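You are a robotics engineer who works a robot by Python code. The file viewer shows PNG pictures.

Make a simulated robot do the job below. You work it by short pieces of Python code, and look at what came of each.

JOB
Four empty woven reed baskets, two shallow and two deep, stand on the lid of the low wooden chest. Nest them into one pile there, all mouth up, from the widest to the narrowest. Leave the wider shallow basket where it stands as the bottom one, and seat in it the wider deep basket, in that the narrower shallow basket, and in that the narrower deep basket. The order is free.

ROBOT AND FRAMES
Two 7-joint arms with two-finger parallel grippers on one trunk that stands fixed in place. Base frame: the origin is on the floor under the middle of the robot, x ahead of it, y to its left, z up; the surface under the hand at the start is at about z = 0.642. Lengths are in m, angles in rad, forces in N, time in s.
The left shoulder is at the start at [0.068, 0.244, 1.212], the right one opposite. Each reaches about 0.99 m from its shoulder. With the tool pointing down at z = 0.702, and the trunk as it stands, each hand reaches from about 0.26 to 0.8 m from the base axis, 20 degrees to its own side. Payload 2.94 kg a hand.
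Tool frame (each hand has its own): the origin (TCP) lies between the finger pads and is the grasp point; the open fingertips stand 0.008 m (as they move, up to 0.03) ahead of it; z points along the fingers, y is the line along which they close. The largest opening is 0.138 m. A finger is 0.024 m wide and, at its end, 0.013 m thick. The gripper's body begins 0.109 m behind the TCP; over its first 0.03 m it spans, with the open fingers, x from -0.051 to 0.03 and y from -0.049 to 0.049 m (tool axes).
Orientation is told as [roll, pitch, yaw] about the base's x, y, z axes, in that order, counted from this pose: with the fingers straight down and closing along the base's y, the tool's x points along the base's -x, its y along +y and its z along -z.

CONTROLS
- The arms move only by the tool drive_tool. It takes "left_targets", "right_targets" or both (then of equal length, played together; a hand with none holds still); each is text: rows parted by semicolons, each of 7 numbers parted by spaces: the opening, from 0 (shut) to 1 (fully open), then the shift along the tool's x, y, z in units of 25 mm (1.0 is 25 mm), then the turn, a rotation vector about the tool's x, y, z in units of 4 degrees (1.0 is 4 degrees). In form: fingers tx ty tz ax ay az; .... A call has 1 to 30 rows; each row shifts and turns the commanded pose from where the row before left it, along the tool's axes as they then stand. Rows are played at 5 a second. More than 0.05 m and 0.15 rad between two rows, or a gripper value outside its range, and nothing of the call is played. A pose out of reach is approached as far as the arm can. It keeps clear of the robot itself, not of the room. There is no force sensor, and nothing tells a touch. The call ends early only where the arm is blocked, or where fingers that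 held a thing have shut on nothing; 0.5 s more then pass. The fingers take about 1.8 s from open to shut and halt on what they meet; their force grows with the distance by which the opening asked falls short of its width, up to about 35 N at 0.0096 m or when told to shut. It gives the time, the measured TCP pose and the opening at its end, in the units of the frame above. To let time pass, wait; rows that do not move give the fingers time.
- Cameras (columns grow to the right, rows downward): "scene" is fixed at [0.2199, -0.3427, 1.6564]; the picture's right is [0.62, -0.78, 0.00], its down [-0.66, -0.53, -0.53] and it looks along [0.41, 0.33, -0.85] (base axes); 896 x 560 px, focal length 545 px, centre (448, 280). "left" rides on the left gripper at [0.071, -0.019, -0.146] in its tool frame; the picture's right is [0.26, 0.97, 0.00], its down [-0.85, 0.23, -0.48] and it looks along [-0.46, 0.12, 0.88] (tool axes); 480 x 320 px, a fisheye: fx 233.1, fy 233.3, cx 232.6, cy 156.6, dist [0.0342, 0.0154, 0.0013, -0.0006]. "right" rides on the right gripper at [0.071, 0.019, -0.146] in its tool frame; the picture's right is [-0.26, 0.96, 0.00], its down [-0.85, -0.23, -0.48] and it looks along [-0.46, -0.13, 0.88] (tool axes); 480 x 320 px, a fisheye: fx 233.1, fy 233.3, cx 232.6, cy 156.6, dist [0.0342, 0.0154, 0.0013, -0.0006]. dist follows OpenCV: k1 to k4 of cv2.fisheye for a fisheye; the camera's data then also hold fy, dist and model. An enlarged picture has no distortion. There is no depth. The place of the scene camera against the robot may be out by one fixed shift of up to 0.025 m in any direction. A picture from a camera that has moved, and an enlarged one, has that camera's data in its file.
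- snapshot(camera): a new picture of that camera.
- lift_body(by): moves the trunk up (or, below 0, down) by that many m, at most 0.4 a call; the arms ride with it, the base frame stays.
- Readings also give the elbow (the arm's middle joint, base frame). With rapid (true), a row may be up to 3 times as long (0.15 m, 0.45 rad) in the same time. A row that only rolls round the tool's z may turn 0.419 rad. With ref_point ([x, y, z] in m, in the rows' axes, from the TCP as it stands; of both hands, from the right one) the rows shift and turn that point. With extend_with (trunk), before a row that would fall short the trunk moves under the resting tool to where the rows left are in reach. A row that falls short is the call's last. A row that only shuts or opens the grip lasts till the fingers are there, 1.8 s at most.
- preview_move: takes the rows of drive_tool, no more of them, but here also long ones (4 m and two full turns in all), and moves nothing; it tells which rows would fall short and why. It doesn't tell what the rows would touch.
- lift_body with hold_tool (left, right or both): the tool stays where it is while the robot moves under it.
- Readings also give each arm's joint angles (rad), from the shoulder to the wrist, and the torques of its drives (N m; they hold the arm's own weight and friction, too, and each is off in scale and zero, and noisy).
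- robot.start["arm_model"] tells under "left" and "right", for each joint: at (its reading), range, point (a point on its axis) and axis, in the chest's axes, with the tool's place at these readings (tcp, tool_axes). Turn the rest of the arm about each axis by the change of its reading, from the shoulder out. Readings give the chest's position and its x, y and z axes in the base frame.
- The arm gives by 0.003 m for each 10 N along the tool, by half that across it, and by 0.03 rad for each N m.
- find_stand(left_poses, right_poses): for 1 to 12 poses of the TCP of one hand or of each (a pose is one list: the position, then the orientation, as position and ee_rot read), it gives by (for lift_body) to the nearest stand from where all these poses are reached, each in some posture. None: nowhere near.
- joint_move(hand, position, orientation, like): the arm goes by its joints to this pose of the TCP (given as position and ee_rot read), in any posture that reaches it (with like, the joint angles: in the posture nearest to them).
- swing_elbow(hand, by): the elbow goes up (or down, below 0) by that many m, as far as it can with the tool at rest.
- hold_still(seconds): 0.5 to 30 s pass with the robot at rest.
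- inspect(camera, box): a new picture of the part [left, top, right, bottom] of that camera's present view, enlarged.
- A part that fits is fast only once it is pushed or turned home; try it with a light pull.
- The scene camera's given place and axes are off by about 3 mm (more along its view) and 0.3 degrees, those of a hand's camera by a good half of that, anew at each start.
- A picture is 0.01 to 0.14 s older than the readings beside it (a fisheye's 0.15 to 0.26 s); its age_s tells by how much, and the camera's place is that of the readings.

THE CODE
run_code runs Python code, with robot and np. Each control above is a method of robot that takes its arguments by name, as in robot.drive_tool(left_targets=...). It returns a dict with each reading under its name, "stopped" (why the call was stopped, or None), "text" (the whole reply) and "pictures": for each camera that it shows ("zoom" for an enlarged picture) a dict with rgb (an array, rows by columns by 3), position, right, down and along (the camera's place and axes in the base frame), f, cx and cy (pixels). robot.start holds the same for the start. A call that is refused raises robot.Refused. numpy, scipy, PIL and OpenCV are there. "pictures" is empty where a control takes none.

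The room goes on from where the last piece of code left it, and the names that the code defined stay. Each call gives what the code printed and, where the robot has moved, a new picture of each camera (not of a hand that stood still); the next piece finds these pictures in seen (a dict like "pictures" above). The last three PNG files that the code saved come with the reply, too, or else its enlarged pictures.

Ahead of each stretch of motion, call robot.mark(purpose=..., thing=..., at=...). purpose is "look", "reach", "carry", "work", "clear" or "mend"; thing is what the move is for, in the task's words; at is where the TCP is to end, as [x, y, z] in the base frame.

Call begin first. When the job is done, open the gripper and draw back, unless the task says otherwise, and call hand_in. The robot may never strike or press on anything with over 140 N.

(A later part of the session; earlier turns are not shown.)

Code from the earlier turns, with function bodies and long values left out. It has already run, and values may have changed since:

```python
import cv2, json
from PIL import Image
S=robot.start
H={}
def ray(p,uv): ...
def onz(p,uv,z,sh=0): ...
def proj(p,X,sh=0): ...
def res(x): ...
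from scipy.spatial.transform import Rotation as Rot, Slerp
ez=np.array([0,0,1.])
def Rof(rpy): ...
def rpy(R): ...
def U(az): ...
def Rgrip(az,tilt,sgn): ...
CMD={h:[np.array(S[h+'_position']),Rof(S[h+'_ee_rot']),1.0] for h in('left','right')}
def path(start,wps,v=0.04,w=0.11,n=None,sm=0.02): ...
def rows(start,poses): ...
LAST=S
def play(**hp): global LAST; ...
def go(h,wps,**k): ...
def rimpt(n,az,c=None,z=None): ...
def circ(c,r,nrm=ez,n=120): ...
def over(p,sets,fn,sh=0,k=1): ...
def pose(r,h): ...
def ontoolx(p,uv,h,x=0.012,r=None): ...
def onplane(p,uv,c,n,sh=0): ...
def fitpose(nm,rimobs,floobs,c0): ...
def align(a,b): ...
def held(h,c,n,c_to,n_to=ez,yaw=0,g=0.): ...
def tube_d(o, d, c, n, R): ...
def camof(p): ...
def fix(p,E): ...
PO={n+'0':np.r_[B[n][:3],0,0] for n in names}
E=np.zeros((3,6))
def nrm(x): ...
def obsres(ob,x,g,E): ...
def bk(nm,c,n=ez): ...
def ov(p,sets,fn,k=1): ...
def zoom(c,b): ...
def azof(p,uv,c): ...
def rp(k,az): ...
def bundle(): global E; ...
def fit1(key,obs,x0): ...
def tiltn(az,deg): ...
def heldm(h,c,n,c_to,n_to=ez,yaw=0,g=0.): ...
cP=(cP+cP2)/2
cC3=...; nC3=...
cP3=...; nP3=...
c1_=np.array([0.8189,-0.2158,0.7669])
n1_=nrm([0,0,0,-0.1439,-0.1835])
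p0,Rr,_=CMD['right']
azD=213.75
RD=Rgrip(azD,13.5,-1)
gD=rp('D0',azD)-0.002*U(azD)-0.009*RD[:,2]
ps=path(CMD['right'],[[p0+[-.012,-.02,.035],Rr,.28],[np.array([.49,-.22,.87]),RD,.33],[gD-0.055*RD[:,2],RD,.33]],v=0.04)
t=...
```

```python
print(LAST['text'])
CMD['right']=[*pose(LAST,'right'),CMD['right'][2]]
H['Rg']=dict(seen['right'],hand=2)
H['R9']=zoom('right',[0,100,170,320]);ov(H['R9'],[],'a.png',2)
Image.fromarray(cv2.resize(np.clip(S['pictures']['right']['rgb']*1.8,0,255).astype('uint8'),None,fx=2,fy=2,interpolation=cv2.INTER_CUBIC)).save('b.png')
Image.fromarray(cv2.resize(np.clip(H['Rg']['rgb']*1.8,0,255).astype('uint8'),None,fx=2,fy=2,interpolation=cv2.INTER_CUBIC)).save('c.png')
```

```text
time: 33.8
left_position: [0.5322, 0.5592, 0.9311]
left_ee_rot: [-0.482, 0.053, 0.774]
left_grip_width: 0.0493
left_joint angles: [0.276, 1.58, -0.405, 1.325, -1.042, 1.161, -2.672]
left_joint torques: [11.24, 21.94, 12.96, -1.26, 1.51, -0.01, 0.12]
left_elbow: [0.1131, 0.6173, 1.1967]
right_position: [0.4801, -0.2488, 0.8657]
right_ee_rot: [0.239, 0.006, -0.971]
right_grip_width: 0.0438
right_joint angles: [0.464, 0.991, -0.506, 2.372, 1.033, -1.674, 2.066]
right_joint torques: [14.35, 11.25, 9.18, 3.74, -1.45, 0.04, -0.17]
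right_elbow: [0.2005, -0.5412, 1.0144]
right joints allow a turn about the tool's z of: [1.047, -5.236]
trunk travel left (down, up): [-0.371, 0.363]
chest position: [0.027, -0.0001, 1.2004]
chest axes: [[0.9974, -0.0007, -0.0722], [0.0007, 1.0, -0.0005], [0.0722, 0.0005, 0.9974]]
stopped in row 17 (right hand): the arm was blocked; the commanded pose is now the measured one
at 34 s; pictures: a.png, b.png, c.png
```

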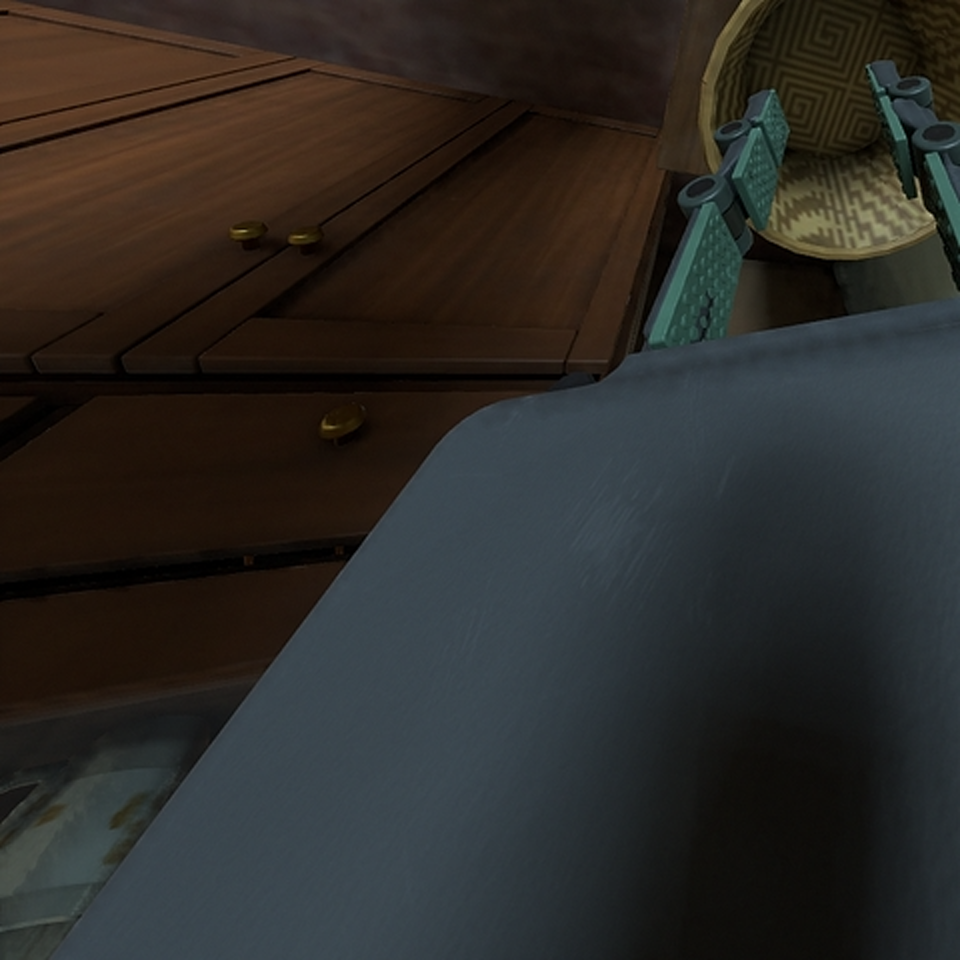

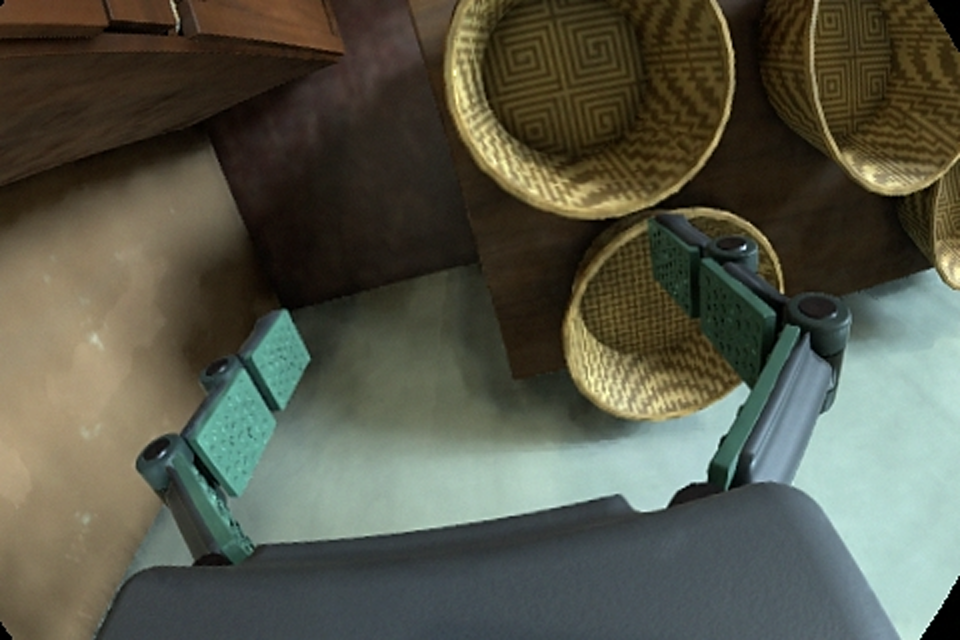

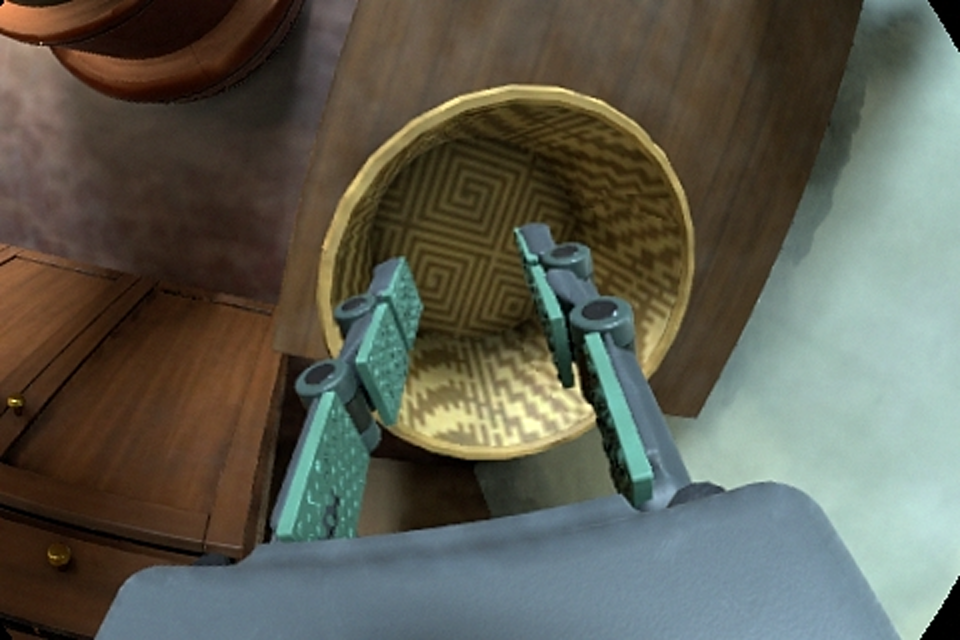

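```python
print('corner on floor',onz(S['pictures']['right'],[(171,28),(104,61),(142,154)],0).round(3))
print('front on floor',onz(H['R9'],np.array([(0,2),(300,58),(530,105),(655,128)])/2,0).round(3))
for yy in(-0.63,-0.66):
    print(yy,onplane(H['R9'],np.array([(30,375),(560,372),(0,590),(340,552),(0,720),(250,675),(340,425),(250,245)])/2,np.array([0,yy,0]),np.array([0,1.,0])).round(3))
AM=S['arm_model']
def fk(h,q,r=None):
    r=r or LAST;m=AM[h];P=np.array(m['point']+[m['tcp']]);A=np.array(m['axis']);T=np.array(m['tool_axes']).T
    for i in range(7):
        Q=Rot.from_rotvec(A[i]/np.linalg.norm(A[i])*(q[i]-m['at'][i])).as_matrix()
        P[i+1:]=(P[i+1:]-P[i])@Q.T+P[i];A[i+1:]=A[i+1:]@Q.T;T=Q@T
    C=np.array(r['chest axes']).T
    return P@C.T+r['chest position'],A@C.T,C@T
P,A,T=fk('right',LAST['right_joint angles']);print(P.round(3),A[3].round(2))
for i,p in enumerate(ps): print(i+1,p[0].round(3))
```

```text
corner on floor [[ 0.389 -0.637  0.   ]
 [ 0.413 -1.033  0.   ]
 [ 0.976 -1.043  0.   ]]
front on floor [[-0.726 -0.659  0.   ]
 [-0.344 -0.654  0.   ]
 [ 0.061 -0.658  0.   ]
 [ 0.343 -0.654  0.   ]]
-0.63 [[ 0.018 -0.63   0.701]
 [ 0.356 -0.63   0.698]
 [ 0.131 -0.63   0.824]
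 [ 0.27  -0.63   0.824]
 [ 0.182 -0.63   0.873]
 [ 0.266 -0.63   0.873]
 [ 0.216 -0.63   0.743]
 [ 0.019 -0.63   0.555]]
-0.66 [[-0.011 -0.66   0.679]
 [ 0.351 -0.66   0.676]
 [ 0.11  -0.66   0.811]
 [ 0.259 -0.66   0.811]
 [ 0.164 -0.66   0.863]
 [ 0.255 -0.66   0.863]
 [ 0.202 -0.66   0.724]
 [-0.01  -0.66   0.524]]
[[ 0.046 -0.175  1.199]
 [ 0.056 -0.248  1.201]
 [ 0.091 -0.34   1.145]
 [ 0.201 -0.54   1.014]
 [ 0.275 -0.455  1.036]
 [ 0.431 -0.284  1.115]
 [ 0.441 -0.277  1.062]
 [ 0.48  -0.249  0.865]] [ 0.25 -0.43  0.87]
1 [0.665 0.211 0.838]
2 [0.657 0.196 0.859]
3 [0.644 0.172 0.861]
4 [0.631 0.142 0.863]
5 [0.617 0.11  0.865]
6 [0.603 0.074 0.866]
7 [0.588 0.037 0.867]
8 [ 0.573 -0.003  0.868]
9 [ 0.558 -0.043  0.869]
10 [ 0.542 -0.083  0.869]
11 [ 0.527 -0.124  0.87 ]
12 [ 0.512 -0.163  0.87 ]
13 [ 0.498 -0.2    0.87 ]
14 [ 0.484 -0.236  0.869]
15 [ 0.47  -0.271  0.861]
16 [ 0.456 -0.305  0.847]
17 [ 0.446 -0.331  0.836]
18 [ 0.441 -0.343  0.831]
at 34 s; pictures: none, as the robot has not moved
```

```python
def ik_track(h,q,poses):
    q=np.array(q,float);out=[]
    for p,R,_ in poses:
        for it in range(12):
            P,A,T=fk(h,q);e=np.r_[p-P[7],Rot.from_matrix(R@T.T).as_rotvec()]
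            J=np.vstack([np.cross(A,P[7]-P[:7]).T,A.T]);q=q+0.5*np.linalg.pinv(J)@e
        out.append((q.copy(),fk(h,q)[0][3]))
    return out
q0=LAST['right_joint angles']
print('old path',[e.round(3) for q,e in ik_track('right',q0,ps[14:])])
print('model check',ik_track('right',[1.395,-0.173,-0.97,0.675,0.988,-1.356,1.737],ps[:14]+[CMD['right']])[-1])
def swing(q,dz):
    q=np.array(q,float);z0=fk('right',q)[0][3,2]
    for i in range(400):
        P,A,T=fk('right',q)
        if P[3,2]<=z0+dz:break
        J=np.vstack([np.cross(A,P[7]-P[:7]).T,A.T]);n=np.linalg.svd(J)[2][-1]
        if fk('right',q+.005*n)[0][3,2]>P[3,2]:n=-n
        q+=.005*n
    return q
for dz in(0,-.05,-.09):
    qs=swing(q0,dz);print('swing',dz,qs.round(2),fk('right',qs)[0][3].round(3))
    for az in(146.25,168.75,191.25,213.75):
        R_=Rgrip(az,13.5,-1);g_=rp('D0',az)-.009*R_[:,2]
        o=ik_track('right',qs,path(CMD['right'],[[g_-.055*R_[:,2],R_,0],[g_,R_,0]]))
        print('  ',az,o[-1][0].round(2),o[-1][1].round(3),'min y',min(e[1] for q,e in o).round(3))
p=zoom('right',[0,240,80,320]);Image.fromarray(np.clip(p['rgb']*2.2,0,255).astype('uint8')).resize((800,800)).save('a.png')
p=robot.snapshot(camera='left')['pictures']['left'];Image.fromarray(p['rgb']).resize((960,640)).save('b.png')
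```

```text
old path [array([ 0.18 , -0.554,  1.02 ]), array([ 0.143, -0.572,  1.032]), array([ 0.116, -0.583,  1.041]), array([ 0.104, -0.588,  1.046])]
model check (array([ 0.43490696,  0.9281346 , -0.45276191,  2.36754735,  1.00896518,
       -1.73542894,  2.03146834]), array([ 0.19789385, -0.52776593,  0.99358505]))
swing 0 [ 0.46  0.99 -0.51  2.37  1.03 -1.67  2.07] [ 0.201 -0.54   1.014]
   146.25 [ 0.4   0.62 -0.77  2.28  0.48 -1.98  3.24] [ 0.197 -0.438  0.909] min y -0.537
   168.75 [ 0.28  0.81 -0.69  2.38  0.55 -1.79  2.84] [ 0.152 -0.5    0.938] min y -0.541
   191.25 [ 0.17  0.97 -0.54  2.38  0.7  -1.58  2.36] [ 0.113 -0.545  0.977] min y -0.564
   213.75 [ 0.14  1.08 -0.42  2.29  0.92 -1.42  1.84] [ 0.104 -0.571  1.014] min y -0.588
swing -0.05 [ 0.4   0.83 -0.38  2.36  0.96 -1.83  1.98] [ 0.193 -0.505  0.964]
   146.25 [ 0.33  0.49 -0.66  2.25  0.34 -2.05  3.08] [ 0.173 -0.398  0.877] min y -0.502
   168.75 [ 0.21  0.66 -0.58  2.36  0.45 -1.88  2.69] [ 0.13  -0.461  0.899] min y -0.505
   191.25 [ 0.11  0.79 -0.42  2.37  0.63 -1.71  2.22] [ 0.095 -0.505  0.929] min y -0.522
   213.75 [ 0.09  0.9  -0.29  2.28  0.85 -1.59  1.72] [ 0.09  -0.535  0.959] min y -0.551
swing -0.09 [ 0.36  0.67 -0.29  2.35  0.87 -1.97  1.88] [ 0.188 -0.465  0.924]
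   146.25 [ 0.27  0.35 -0.58  2.22  0.2  -2.09  2.92] [ 0.153 -0.355  0.854] min y -0.461
   168.75 [ 0.16  0.51 -0.49  2.34  0.35 -1.96  2.54] [ 0.112 -0.417  0.869] min y -0.463
   191.25 [ 0.08  0.64 -0.33  2.36  0.55 -1.82  2.09] [ 0.083 -0.462  0.892] min y -0.476
   213.75 [ 0.07  0.74 -0.19  2.27  0.78 -1.72  1.62] [ 0.084 -0.495  0.918] min y -0.509
at 34 s; pictures: a.png, b.png
```

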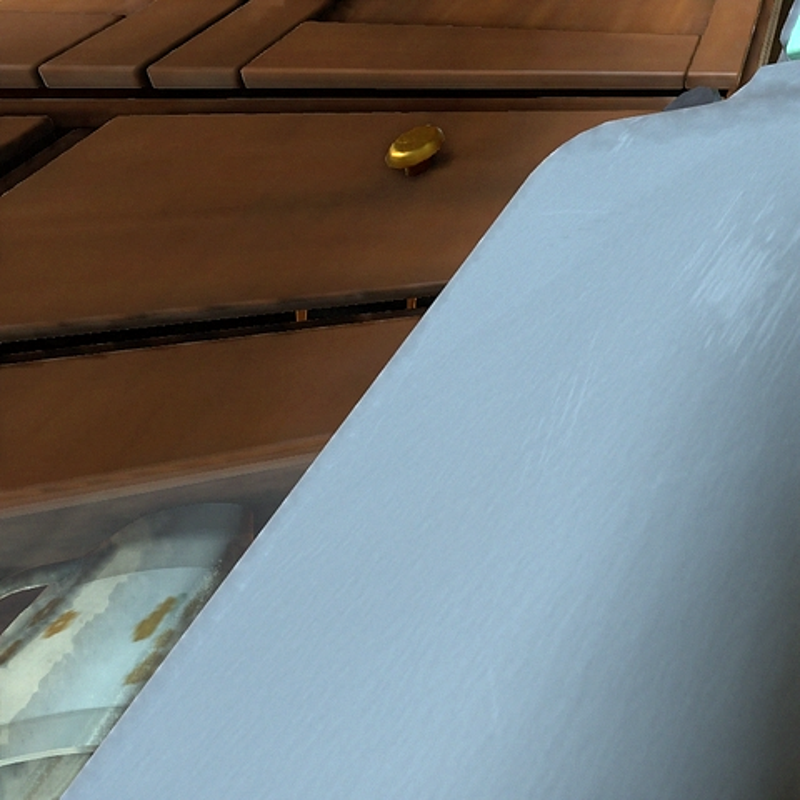

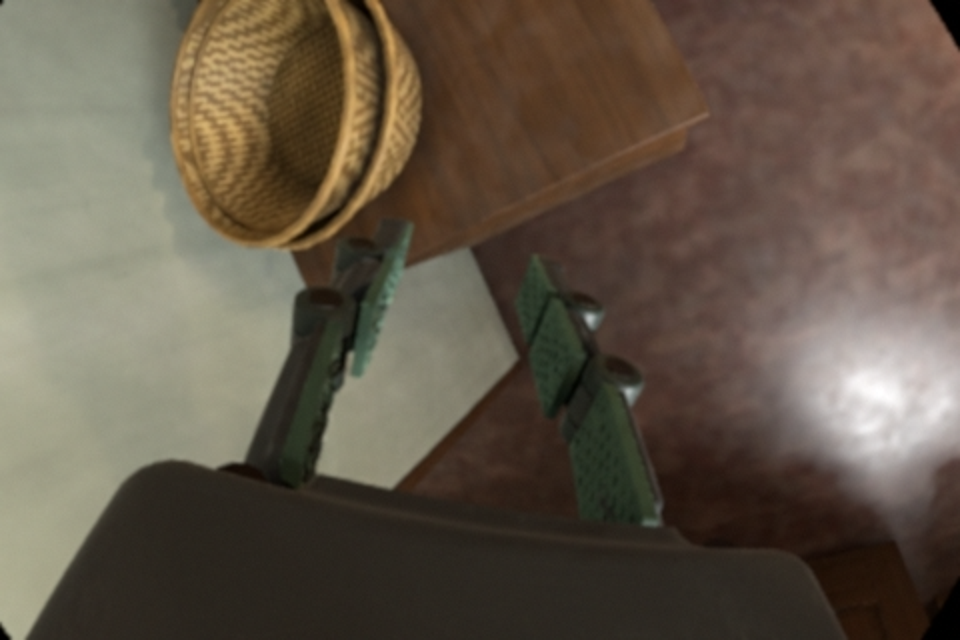

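```python
def ik_lim(q,poses,lim):
    out=[]
    for ps_ in poses:
        q=ik_track('right',q,[ps_])[0][0]
        for i in range(300):
            if q[5]>-lim:break
            P,A,T=fk('right',q);J=np.vstack([np.cross(A,P[7]-P[:7]).T,A.T]);n=np.linalg.svd(J)[2][-1];q=q+.005*n*np.sign(n[5])
        out.append((q.copy(),fk('right',q)[0][3]))
    return out
qs=swing(q0,-.06)
for az in(168.75,191.25):
    R_=Rgrip(az,13.5,-1);g_=rp('D0',az)-.009*R_[:,2]
    a=path(CMD['right'],[[g_-.055*R_[:,2],R_,0],[g_,R_,0]])
    b=path(a[-1],[[g_+[.02,.05,.075],Rgrip(az+3,13.5,-1),0],[np.array([.53,-.02,.94]),Rgrip((az+210)/2,13.5,-1),0],[cP+.118*U(210)+.165*ez,Rgrip(210,13.5,-1),0]],v=.035,w=.08)
    for lim in(1.98,1.85,1.7):
        o=ik_lim(qs,a+b,lim);ys=np.array([e[1] for q,e in o])
        print(az,lim,'min y',ys.min().round(3),ys.argmin(),len(a),ys[len(a)-1:len(a)+7].round(3),'q7',max(q[6] for q,e in o).round(2),'q4',max(q[3] for q,e in o).round(2))
```

```text
168.75 1.98 min y -0.495 0 11 [-0.482 -0.479 -0.47  -0.47  -0.47  -0.462 -0.446 -0.425] q7 3.02 q4 2.53
168.75 1.85 min y -0.525 6 11 [-0.516 -0.513 -0.505 -0.505 -0.499 -0.487 -0.469 -0.447] q7 3.1 q4 2.54
168.75 1.7 min y -0.555 5 11 [-0.543 -0.54  -0.533 -0.53  -0.519 -0.504 -0.484 -0.461] q7 3.19 q4 2.55
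191.25 1.98 min y -0.512 3 8 [-0.495 -0.494 -0.49  -0.481 -0.471 -0.472 -0.465 -0.451] q7 2.68 q4 2.5
191.25 1.85 min y -0.521 3 8 [-0.504 -0.502 -0.498 -0.505 -0.51  -0.506 -0.496 -0.479] q7 2.75 q4 2.5
191.25 1.7 min y -0.558 3 8 [-0.539 -0.538 -0.534 -0.543 -0.542 -0.534 -0.52  -0.501] q7 2.82 q4 2.51
at 34 s; pictures: none, as the robot has not moved
```

```python
robot.mark(purpose='mend',thing='the narrower deep basket',at=CMD['right'][0].tolist())
r=robot.swing_elbow(hand='right',by=-0.07);LAST=r
print(r['stopped'],r['right_elbow'],r['right_joint angles'],r['right_position'],r['right_ee_rot'])
CMD['right']=[*pose(LAST,'right'),CMD['right'][2]]
azD=191.25
RD=Rgrip(azD,13.5,-1);gD=rp('D0',azD)-0.002*U(azD)-0.009*RD[:,2]
ps=path(CMD['right'],[[gD-0.042*RD[:,2],RD,.33]],v=0.025)
print([e.round(3) for q,e in ik_lim(r['right_joint angles'],ps,1.95)])
t=robot.preview_move(right_targets=rows(CMD['right'],ps+[[gD,RD,.3]]))['text'];print(t)
if t.startswith('every') and r['right_elbow'][1]>-0.505:
    robot.mark(purpose='reach',thing='the narrower deep basket',at=gD.tolist())
    r=play(right=ps)
    H['R10']=zoom('right',[180,0,460,280]);ov(H['R10'],bk('D',PO['D0'][:3])+[[gD]],'a.png',2)
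```

```text
None [0.1912, -0.4963, 0.9522] [0.387, 0.789, -0.358, 2.358, 0.939, -1.864, 1.953] [0.4796, -0.2482, 0.8656] [0.239, 0.008, -0.973]
[array([ 0.185, -0.497,  0.95 ]), array([ 0.169, -0.499,  0.945]), array([ 0.148, -0.501,  0.938]), array([ 0.126, -0.502,  0.932]), array([ 0.11 , -0.502,  0.928]), array([ 0.102, -0.502,  0.926])]
every row is in reach
right t 36.8 pos [0.4318, -0.2913, 0.8205] err mm [7.6 3.7 2. ] deg [-0.3  -0.26  0.37] grip 0.0438 stopped None
  q [0.161, 0.908, -0.398, 2.471, 0.75, -1.742, 2.32] tq [-13.11, 12.68, 8.65, 4.62, -1.41, -0.01, -0.22] elbow [0.1105, -0.5322, 0.9618]
at 37 s; pictures: scene, right, left, a.png
```

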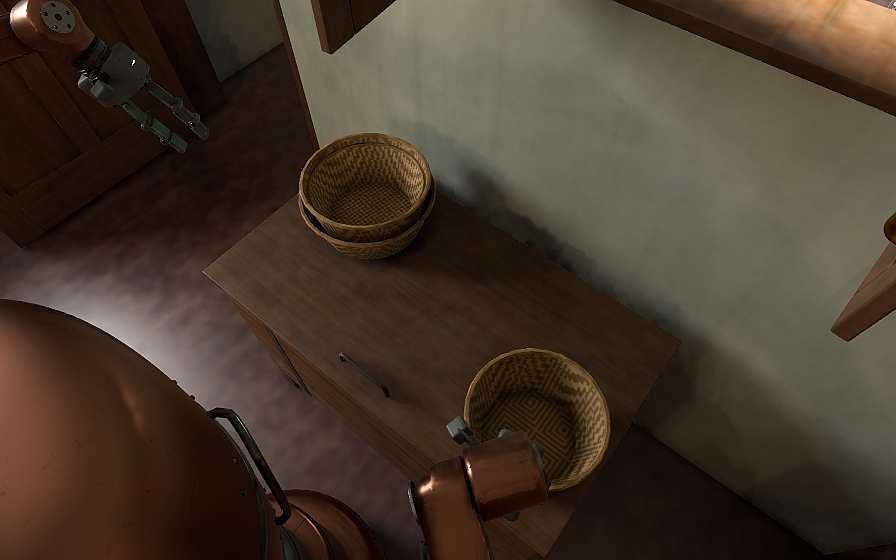

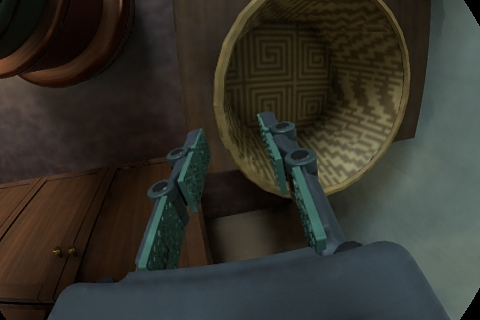

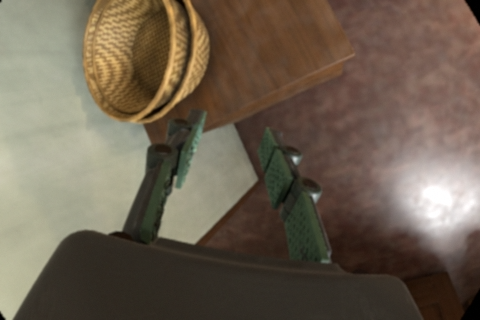

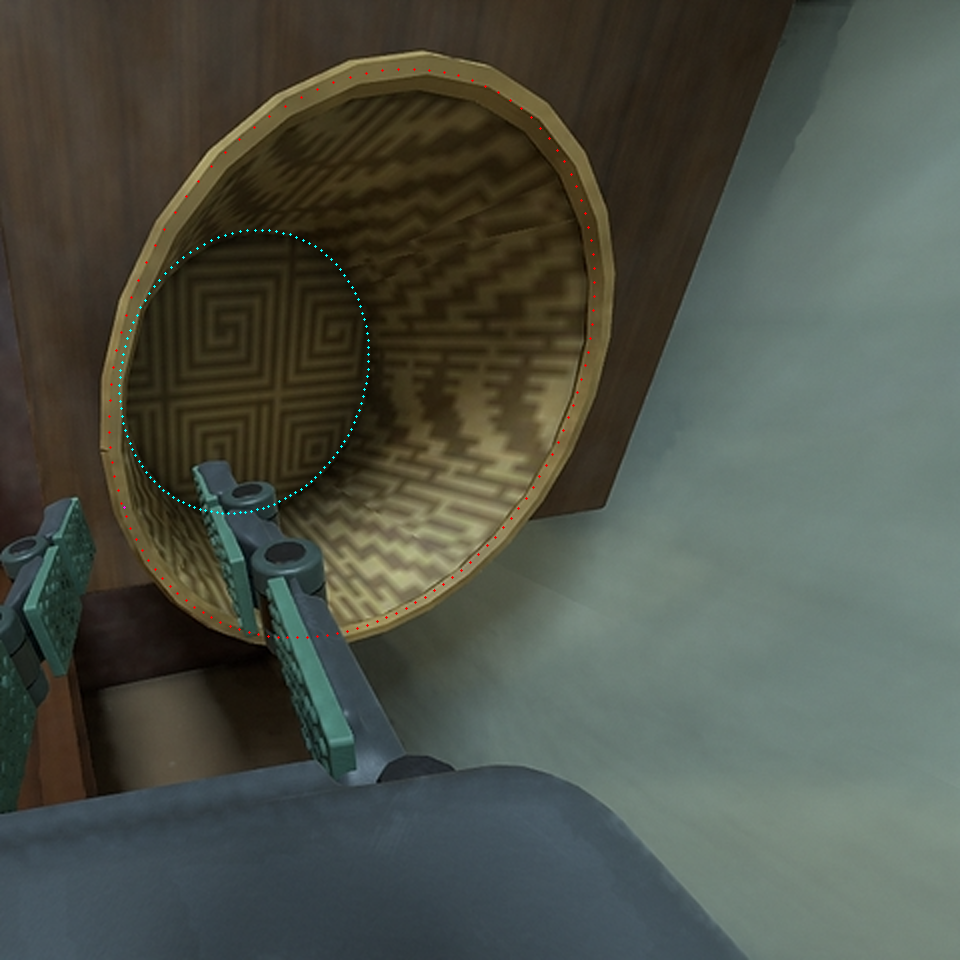

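```python
print(LAST['text'])
P,A,T=fk('right',LAST['right_joint angles']);print(P.round(3));print(A.round(2))
for pt in ([0.05,-0.56,0.96],[0.11,-0.6,0.96],[0.11,-0.55,0.89]):
    print(pt);print(np.cross(A[:4],np.array(pt)-P[:4]).round(3))
```

```text
time: 36.8
left_position: [0.5361, 0.5623, 0.9259]
left_ee_rot: [-0.482, 0.058, 0.771]
left_grip_width: 0.0493
left_joint angles: [0.283, 1.578, -0.408, 1.326, -1.045, 1.164, -2.67]
left_joint torques: [11.67, 21.55, 11.94, -1.82, 1.37, 0.04, 0.14]
left_elbow: [0.1111, 0.6212, 1.1954]
right_position: [0.4318, -0.2913, 0.8205]
right_ee_rot: [0.239, -0.006, -1.368]
right_grip_width: 0.0438
right_joint angles: [0.161, 0.908, -0.398, 2.471, 0.75, -1.742, 2.32]
right_joint torques: [-13.11, 12.68, 8.65, 4.62, -1.41, -0.01, -0.22]
right_elbow: [0.1105, -0.5322, 0.9618]
right joints allow a turn about the tool's z of: [0.873, -5.76]
trunk travel left (down, up): [-0.371, 0.363]
chest position: [0.034, 0.0043, 1.1998]
chest axes: [[0.9969, 0.0026, -0.078], [-0.0029, 1.0, -0.0034], [0.078, 0.0036, 0.9969]]
[[ 0.054 -0.17   1.199]
 [ 0.058 -0.244  1.199]
 [ 0.067 -0.333  1.131]
 [ 0.12  -0.53   0.963]
 [ 0.201 -0.451  0.982]
 [ 0.373 -0.302  1.071]
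 [ 0.386 -0.3    1.018]
 [ 0.433 -0.292  0.822]]
[[ 0.03 -0.95  0.3 ]
 [-1.   -0.05 -0.08]
 [ 0.09 -0.79 -0.61]
 [ 0.36 -0.55  0.76]
 [ 0.51  0.79  0.33]
 [ 0.8  -0.58  0.17]
 [ 0.24  0.04 -0.97]]
[0.05, -0.56, 0.96]
[[ 0.344  0.005 -0.014]
 [-0.012 -0.238  0.314]
 [-0.005  0.025 -0.033]
 [ 0.024 -0.051 -0.049]]
[0.11, -0.6, 0.96]
[[ 0.356  0.023  0.042]
 [-0.015 -0.242  0.357]
 [-0.029 -0.011  0.01 ]
 [ 0.055 -0.006 -0.03 ]]
[0.11, -0.55, 0.89]
[[ 0.408  0.025  0.044]
 [-0.008 -0.312  0.307]
 [ 0.057 -0.005  0.015]
 [ 0.055  0.019 -0.012]]
at 37 s; pictures: none, as the robot has not moved
```

```python
tgt=np.array([0.53,-0.26,0.835]);Rt=Rgrip(225,13.5,-1)
ps=path(CMD['right'],[[tgt,Rt,.33]],v=0.03,w=0.11)
print([e.round(3) for q,e in ik_lim(LAST['right_joint angles'],ps,1.95)])
robot.mark(purpose='mend',thing='the narrower deep basket',at=tgt.tolist())
r=play(right=ps);print(r['chest position'])
```

```text
[array([ 0.115, -0.533,  0.966]), array([ 0.129, -0.533,  0.969]), array([ 0.146, -0.532,  0.974]), array([ 0.163, -0.531,  0.979]), array([ 0.181, -0.528,  0.984]), array([ 0.198, -0.524,  0.989]), array([ 0.211, -0.521,  0.993]), array([ 0.217, -0.519,  0.995])]
right t 38.8 pos [0.5279, -0.2584, 0.8348] err mm [-2.1  1.6 -0.2] deg [ 0.02 -0.02  0.02] grip 0.0438 stopped None
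  q [0.489, 0.899, -0.485, 2.162, 1.023, -1.648, 1.721] tq [16.4, 11.14, 9.28, 4.91, -1.32, 0.26, -0.22] elbow [0.2146, -0.5184, 0.9906]
[0.0252, 0.0001, 1.1996]
at 39 s; pictures: scene, right, left
```

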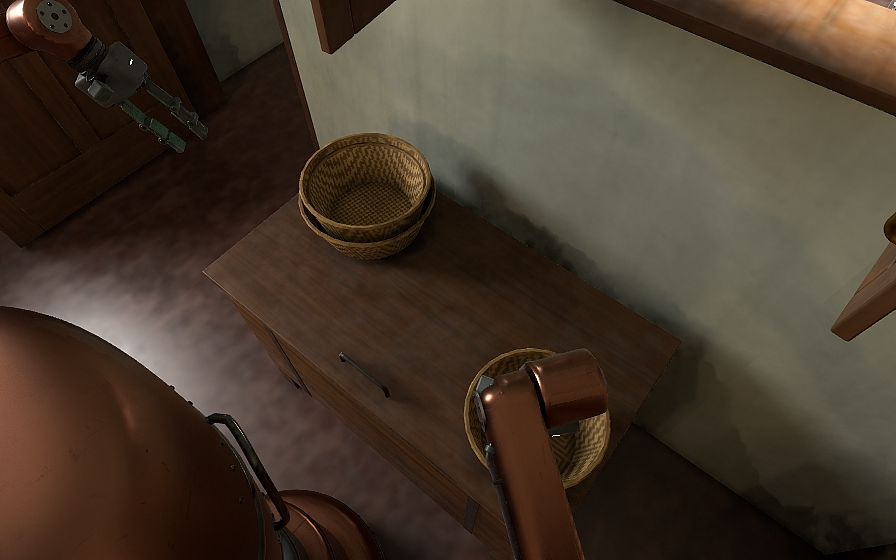

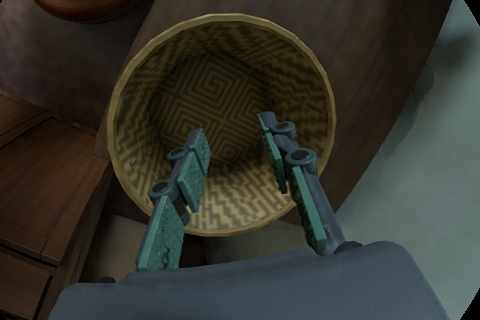

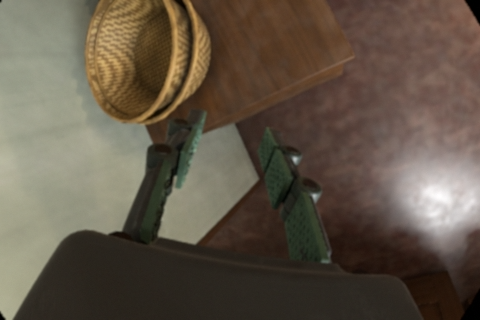

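```python
def ik_q3(q,poses,q3):
    out=[];q=np.array(q,float)
    for p,R,_ in poses:
        for it in range(25):
            P,A,T=fk('right',q);e=np.r_[p-P[7],Rot.from_matrix(R@T.T).as_rotvec(),q3-q[2]]
            J=np.vstack([np.cross(A,P[7]-P[:7]).T,A.T,np.eye(7)[2]]);q=q+0.4*np.linalg.solve(J,e)
        out.append((q.copy(),fk('right',q)[0][3]))
    return out
q0=LAST['right_joint angles']
for az in(303.75,326.25):
    R_=Rgrip(az,13.5,-1);g_=rp('D0',az)-.002*U(az)-.009*R_[:,2]
    a=path(CMD['right'],[[np.array([.59,-.29,.835]),Rgrip((az+225)/2,13.5,-1),.33],[g_-.045*R_[:,2],R_,.33]],v=.03,w=.11)
    print(az,len(a),robot.preview_move(right_targets=rows(CMD['right'],a+[[g_,R_,.3]]))['text'])
    for o in (ik_lim(q0,a+[[g_,R_,0]],1.85),ik_q3(q0,a+[[g_,R_,0]],-.55)):
        print([tuple(e.round(3).tolist()) for q,e in o[::2]],o[-1][0].round(2))
```

```text
303.75 15 every row is in reach
[(0.219, -0.516, 0.994), (0.234, -0.515, 1.006), (0.25, -0.514, 1.019), (0.264, -0.511, 1.031), (0.277, -0.508, 1.042), (0.288, -0.505, 1.053), (0.298, -0.502, 1.063), (0.303, -0.5, 1.068)] [ 0.8   0.9  -0.67  1.4   1.36 -1.62 -0.11]
[(0.223, -0.528, 1.014), (0.236, -0.524, 1.02), (0.251, -0.519, 1.027), (0.264, -0.513, 1.034), (0.277, -0.506, 1.039), (0.287, -0.501, 1.044), (0.297, -0.495, 1.049), (0.302, -0.492, 1.051)] [ 0.76  0.84 -0.55  1.39  1.27 -1.7  -0.13]
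326.25 19 every row is in reach
[(0.218, -0.517, 0.994), (0.227, -0.519, 1.005), (0.241, -0.519, 1.017), (0.256, -0.516, 1.028), (0.272, -0.509, 1.038), (0.29, -0.5, 1.047), (0.308, -0.489, 1.056), (0.326, -0.475, 1.065), (0.344, -0.458, 1.075), (0.354, -0.447, 1.08)] [ 0.96  0.78 -0.79  1.2   1.34 -1.67 -0.5 ]
[(0.221, -0.53, 1.015), (0.23, -0.529, 1.022), (0.242, -0.525, 1.028), (0.256, -0.518, 1.032), (0.272, -0.508, 1.035), (0.289, -0.494, 1.037), (0.306, -0.478, 1.038), (0.324, -0.46, 1.04), (0.342, -0.439, 1.044), (0.352, -0.426, 1.047)] [ 0.89  0.66 -0.55  1.18  1.13 -1.8  -0.55]
at 39 s; pictures: scene
```

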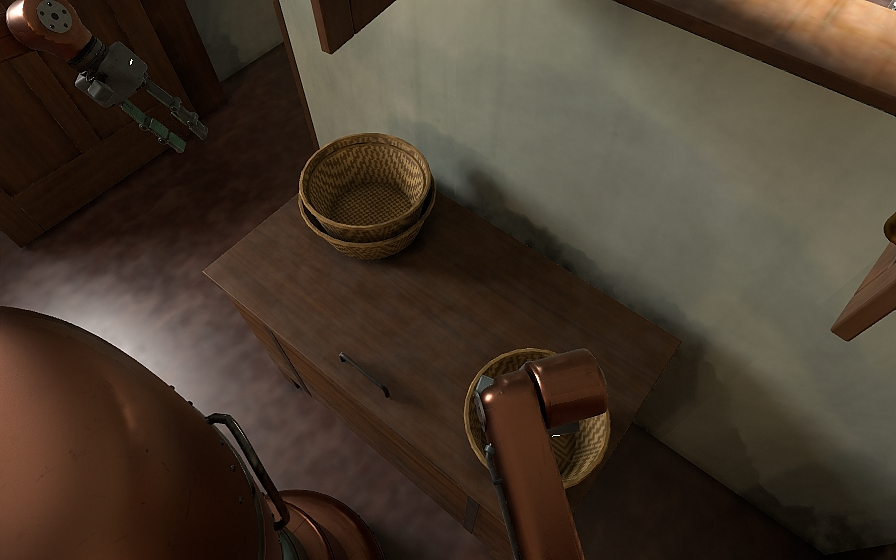

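```python
azD=303.75
RD=Rgrip(azD,13.5,-1);gD=rp('D0',azD)-.002*U(azD)-.009*RD[:,2]
robot.mark(purpose='reach',thing='the narrower deep basket',at=gD.tolist())
r=go('right',[[np.array([.59,-.29,.835]),Rgrip((azD+225)/2,13.5,-1),.33],[gD-.045*RD[:,2],RD,.33]],v=.03,w=.12);print(r['chest position'])
H['R11']=zoom('right',[180,0,460,280]);ov(H['R11'],bk('D',PO['D0'][:3])+[[gD]],'a.png',2)
H['S13']=zoom('scene',[295,125,440,245]);ov(H['S13'],[],'b.png')
```

```text
right t 42.7 pos [0.6209, -0.3774, 0.8211] err mm [ 0.3 -0.6 -0.3] deg [-0.09  0.08  0.28] grip 0.0438 stopped None
  q [0.84, 0.937, -0.637, 1.426, 1.396, -1.688, -0.099] tq [23.01, 14.49, 10.15, 3.37, -0.93, -0.27, -0.27] elbow [0.3054, -0.5027, 1.065]
[0.0252, 0.0001, 1.1996]
at 43 s; pictures: scene, right, a.png, b.png
```

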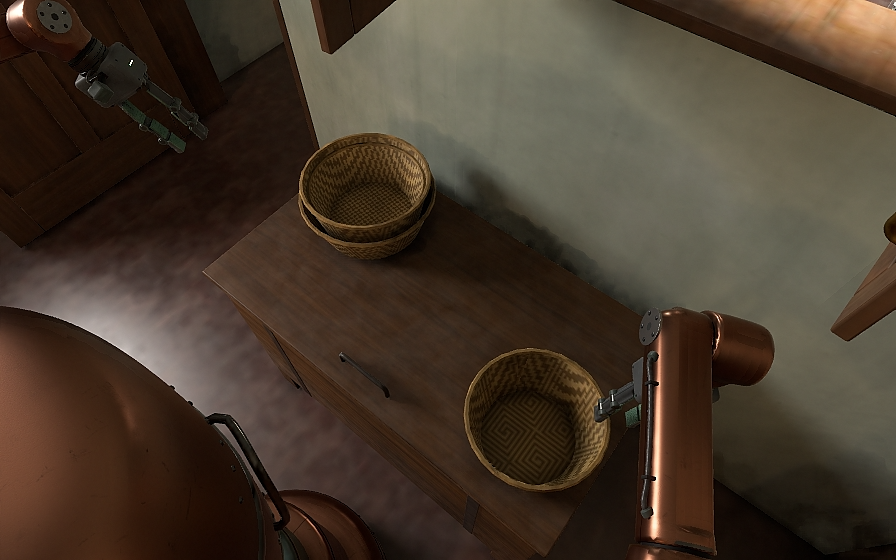

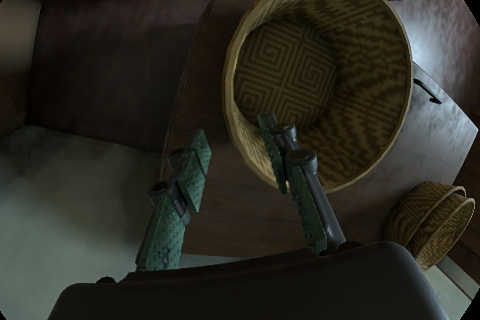

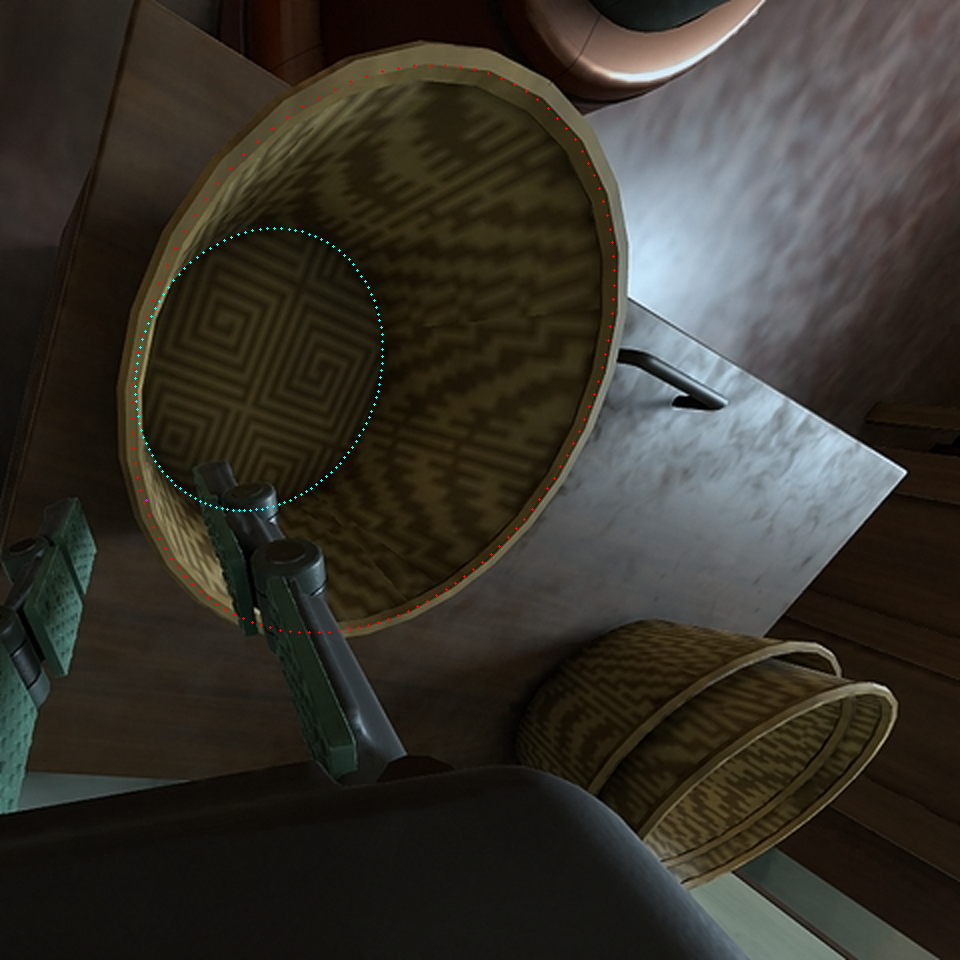

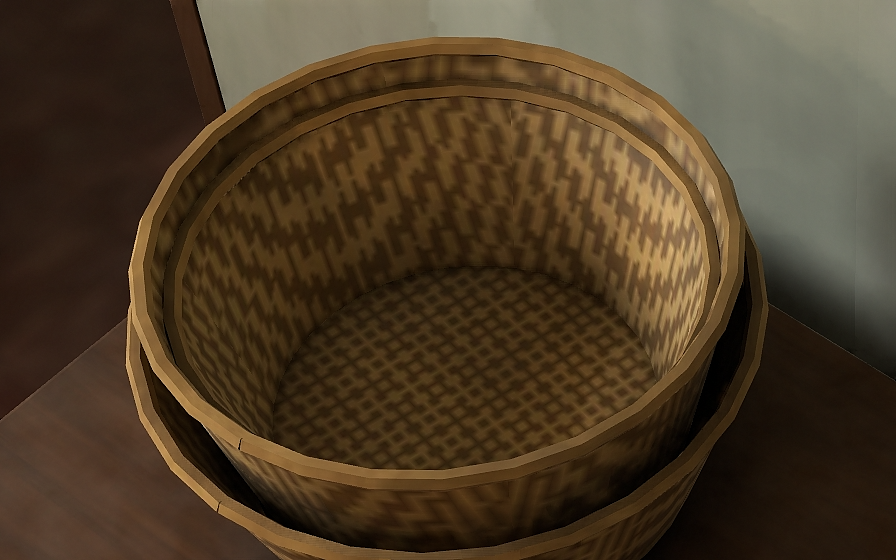

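```python
cC3,nC3=fit1('C3',[('in',H['R7'],np.array([(465,57),(535,68),(595,103),(638,155),(662,225),(668,300),(657,380),(625,470),(572,555),(510,620),(440,668),(400,64),(330,88),(270,130),(215,192),(170,275),(143,370),(133,450),(142,530)])/2),
('in',H['S13'],[(455,96),(390,103),(325,123),(268,158),(222,200),(190,255),(181,305),(190,355),(520,101),(580,117),(635,148),(680,195),(704,250),(706,300)]),
('flo',H['S13'],[(470,267),(410,275),(350,301),(300,345),(275,400),(540,272),(600,300),(642,345)])],cP-.025*ez)
cP3,nP3=fit1('B4',[('rim',H['R7'],np.array([(275,25),(195,115),(130,228),(97,335),(85,435),(95,520),(165,655),(215,697),(410,729),(480,705),(550,663),(620,600),(685,520),(735,420),(767,310),(774,215),(762,120),(730,48)])/2),
('rim',H['S13'],[(435,37),(372,44),(308,64),(250,95),(205,128),(165,172),(140,222),(130,275),(133,325),(155,372),(195,418),(500,38),(565,51),(628,76),(680,112),(716,152),(738,200),(745,250),(738,298),(712,350),(668,402),(610,443),(545,470),(480,485),(410,489),(345,484),(290,470)])],cP)
gD=gD-0.001*RD[:,2]
robot.mark(purpose='reach',thing='the narrower deep basket',at=gD.tolist())
r=play(right=path(CMD['right'],[[gD,RD,.24]],v=0.025)+[[gD,RD,0.]])
H['R12']=zoom('right',[170,0,450,260]);ov(H['R12'],bk('D',PO['D0'][:3]),'a.png',2)
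H['S14']=zoom('scene',[450,335,630,505]);ov(H['S14'],bk('D',PO['D0'][:3]),'b.png')
```

```text
C3 [0.7498 0.3082 0.7656 0.039  0.0234] tilt 2.6 az 31.0 rms 0.77
B4 [0.7512 0.3106 0.7795 0.025  0.012 ] tilt 1.6 az 26.0 rms 0.55
right t 44.8 pos [0.6153, -0.3684, 0.7775] err mm [ 0.5 -0.2 -1.1] deg [-0.36 -0.04  0.4 ] grip 0.0049 stopped None
  q [0.801, 0.895, -0.665, 1.405, 1.347, -1.627, -0.108] tq [22.98, 14.93, 10.63, 3.94, -0.83, -0.23, -0.14] elbow [0.2987, -0.492, 1.0492]
at 45 s; pictures: scene, right, a.png, b.png
```

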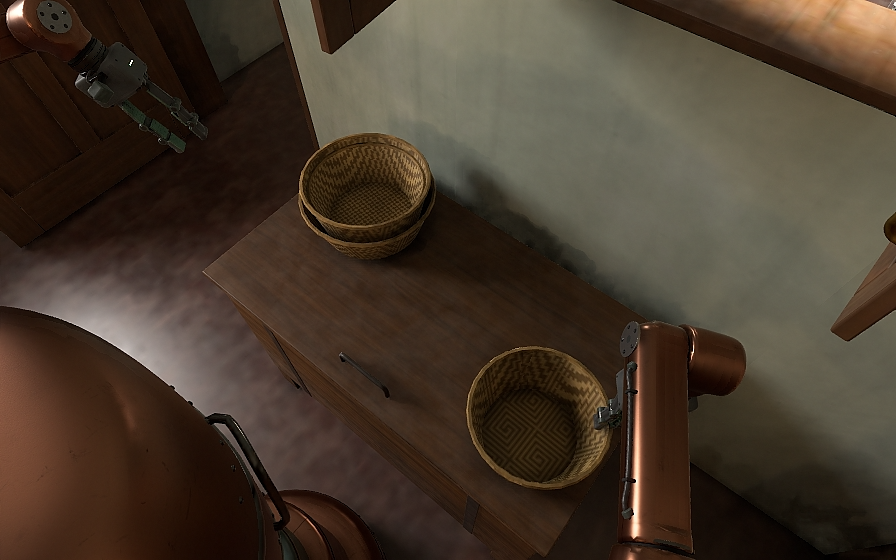

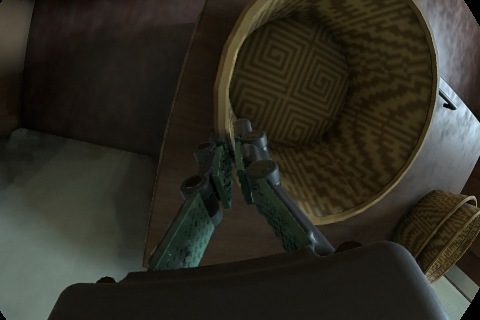

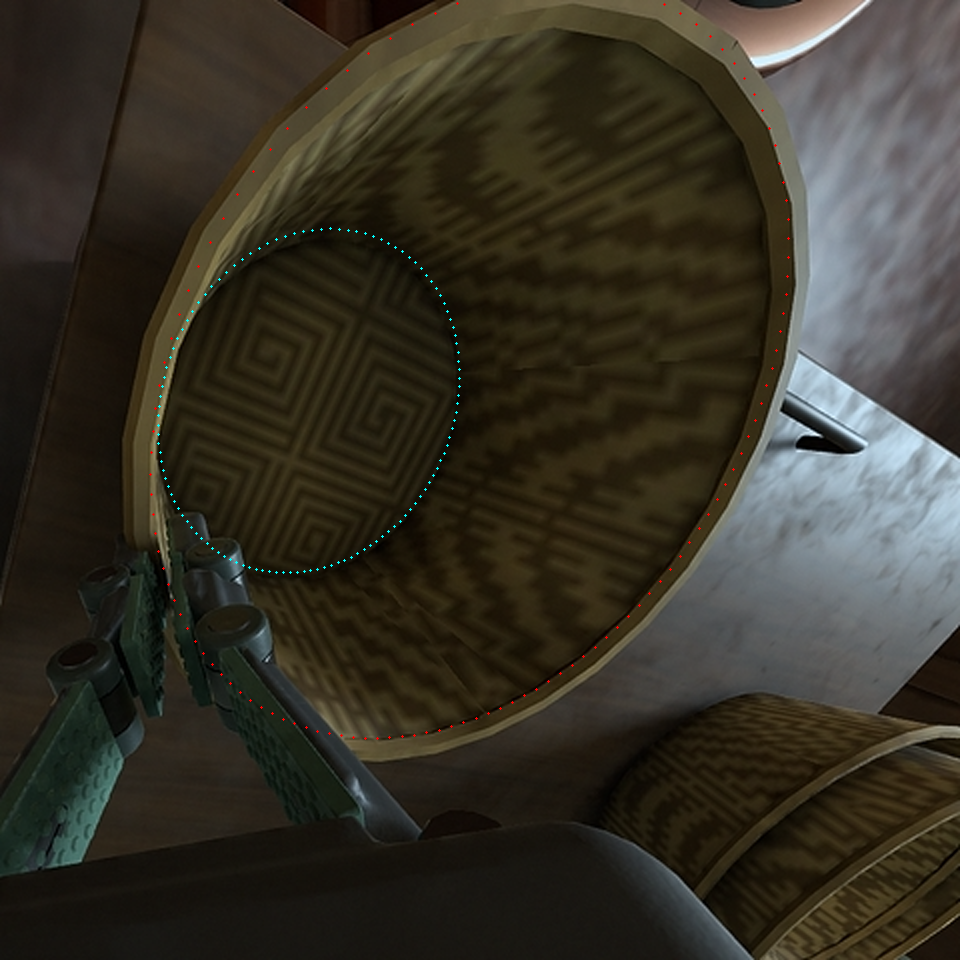

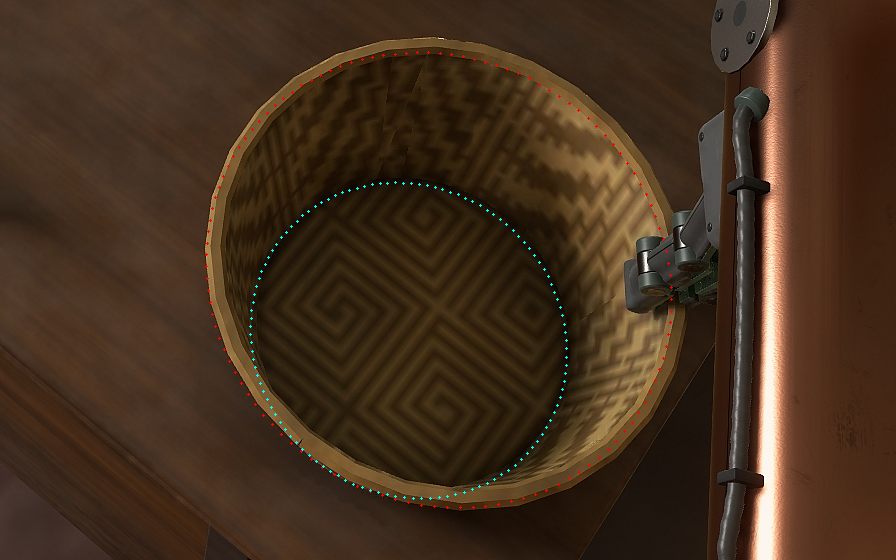

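```python
cD,nD=fit1('D1',[('rim',H['R12'],np.array([(350,45),(272,120),(200,215),(148,325),(123,440),(125,530),(400,761),(465,750),(535,718),(605,668),(675,592),(738,495),(785,392),(807,290),(807,192),(788,110)])/2),
('rim',H['S14'],[(440,37),(378,41),(322,61),(272,96),(235,143),(213,198),(206,258),(214,318),(240,378),(285,435),(345,480),(410,505),(475,509),(540,498),(600,466),(648,415),(677,360),(505,51),(565,85),(620,127),(660,180)])],PO['D0'][:3])
yw=230-azD
wa=held('right',cD,nD,[cD[0]+.003,cD[1]+.01,.82],yaw=yw*.03);wb=held('right',cD,nD,[.60,-.14,.925],yaw=yw*.25);wc=held('right',cD,nD,[*cP[:2],.94],yaw=yw);wd=held('right',cD,nD,[*cP[:2],.797],yaw=yw)
ps=path(CMD['right'],[wa,wb],v=0.03,w=0.08)
for o in (ik_lim(LAST['right_joint angles'],ps+path(ps[-1],[wc],v=.035,w=.08),1.9),): print([tuple(e.round(3).tolist()) for q,e in o[::2]])
t=robot.preview_move(right_targets=rows(CMD['right'],ps+[wc,wd]))['text'];print(len(ps),t)
if t.startswith('every') and min(e[1] for q,e in o)>-0.525:
    robot.mark(purpose='carry',thing='the narrower deep basket',at=wd[0].tolist())
    r=play(right=ps)
    H['R13']=zoom('right',[170,0,450,260]);ov(H['R13'],bk('D',[.6,-.14,.925]),'a.png',2)
```

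```text
D1 [ 0.5543 -0.2716  0.7702  0.0024 -0.0185] tilt 1.1 az -83.0 rms 0.77
[(0.297, -0.496, 1.051), (0.3, -0.503, 1.068), (0.308, -0.502, 1.08), (0.327, -0.486, 1.087), (0.341, -0.471, 1.089), (0.353, -0.452, 1.084), (0.374, -0.414, 1.078), (0.394, -0.368, 1.076), (0.41, -0.317, 1.078), (0.42, -0.26, 1.086), (0.423, -0.198, 1.102), (0.414, -0.128, 1.128), (0.401, -0.081, 1.151)]
9 every row is in reach
right t 46.7 pos [0.6241, -0.2713, 0.9228] err mm [ -2.8 -20.6 -12.6] deg [-0.26  0.08  2.51] grip 0.0 stopped stopped in row 8 (right hand): the held thing left the tool; the commanded pose is now the measured one
  q [0.984, 0.935, -0.658, 1.66, 1.484, -1.749, 0.494] tq [23.93, 12.32, 11.32, 2.65, -0.82, -0.19, -0.11] elbow [0.3315, -0.488, 1.102]
at 47 s; pictures: scene, right, a.png
```

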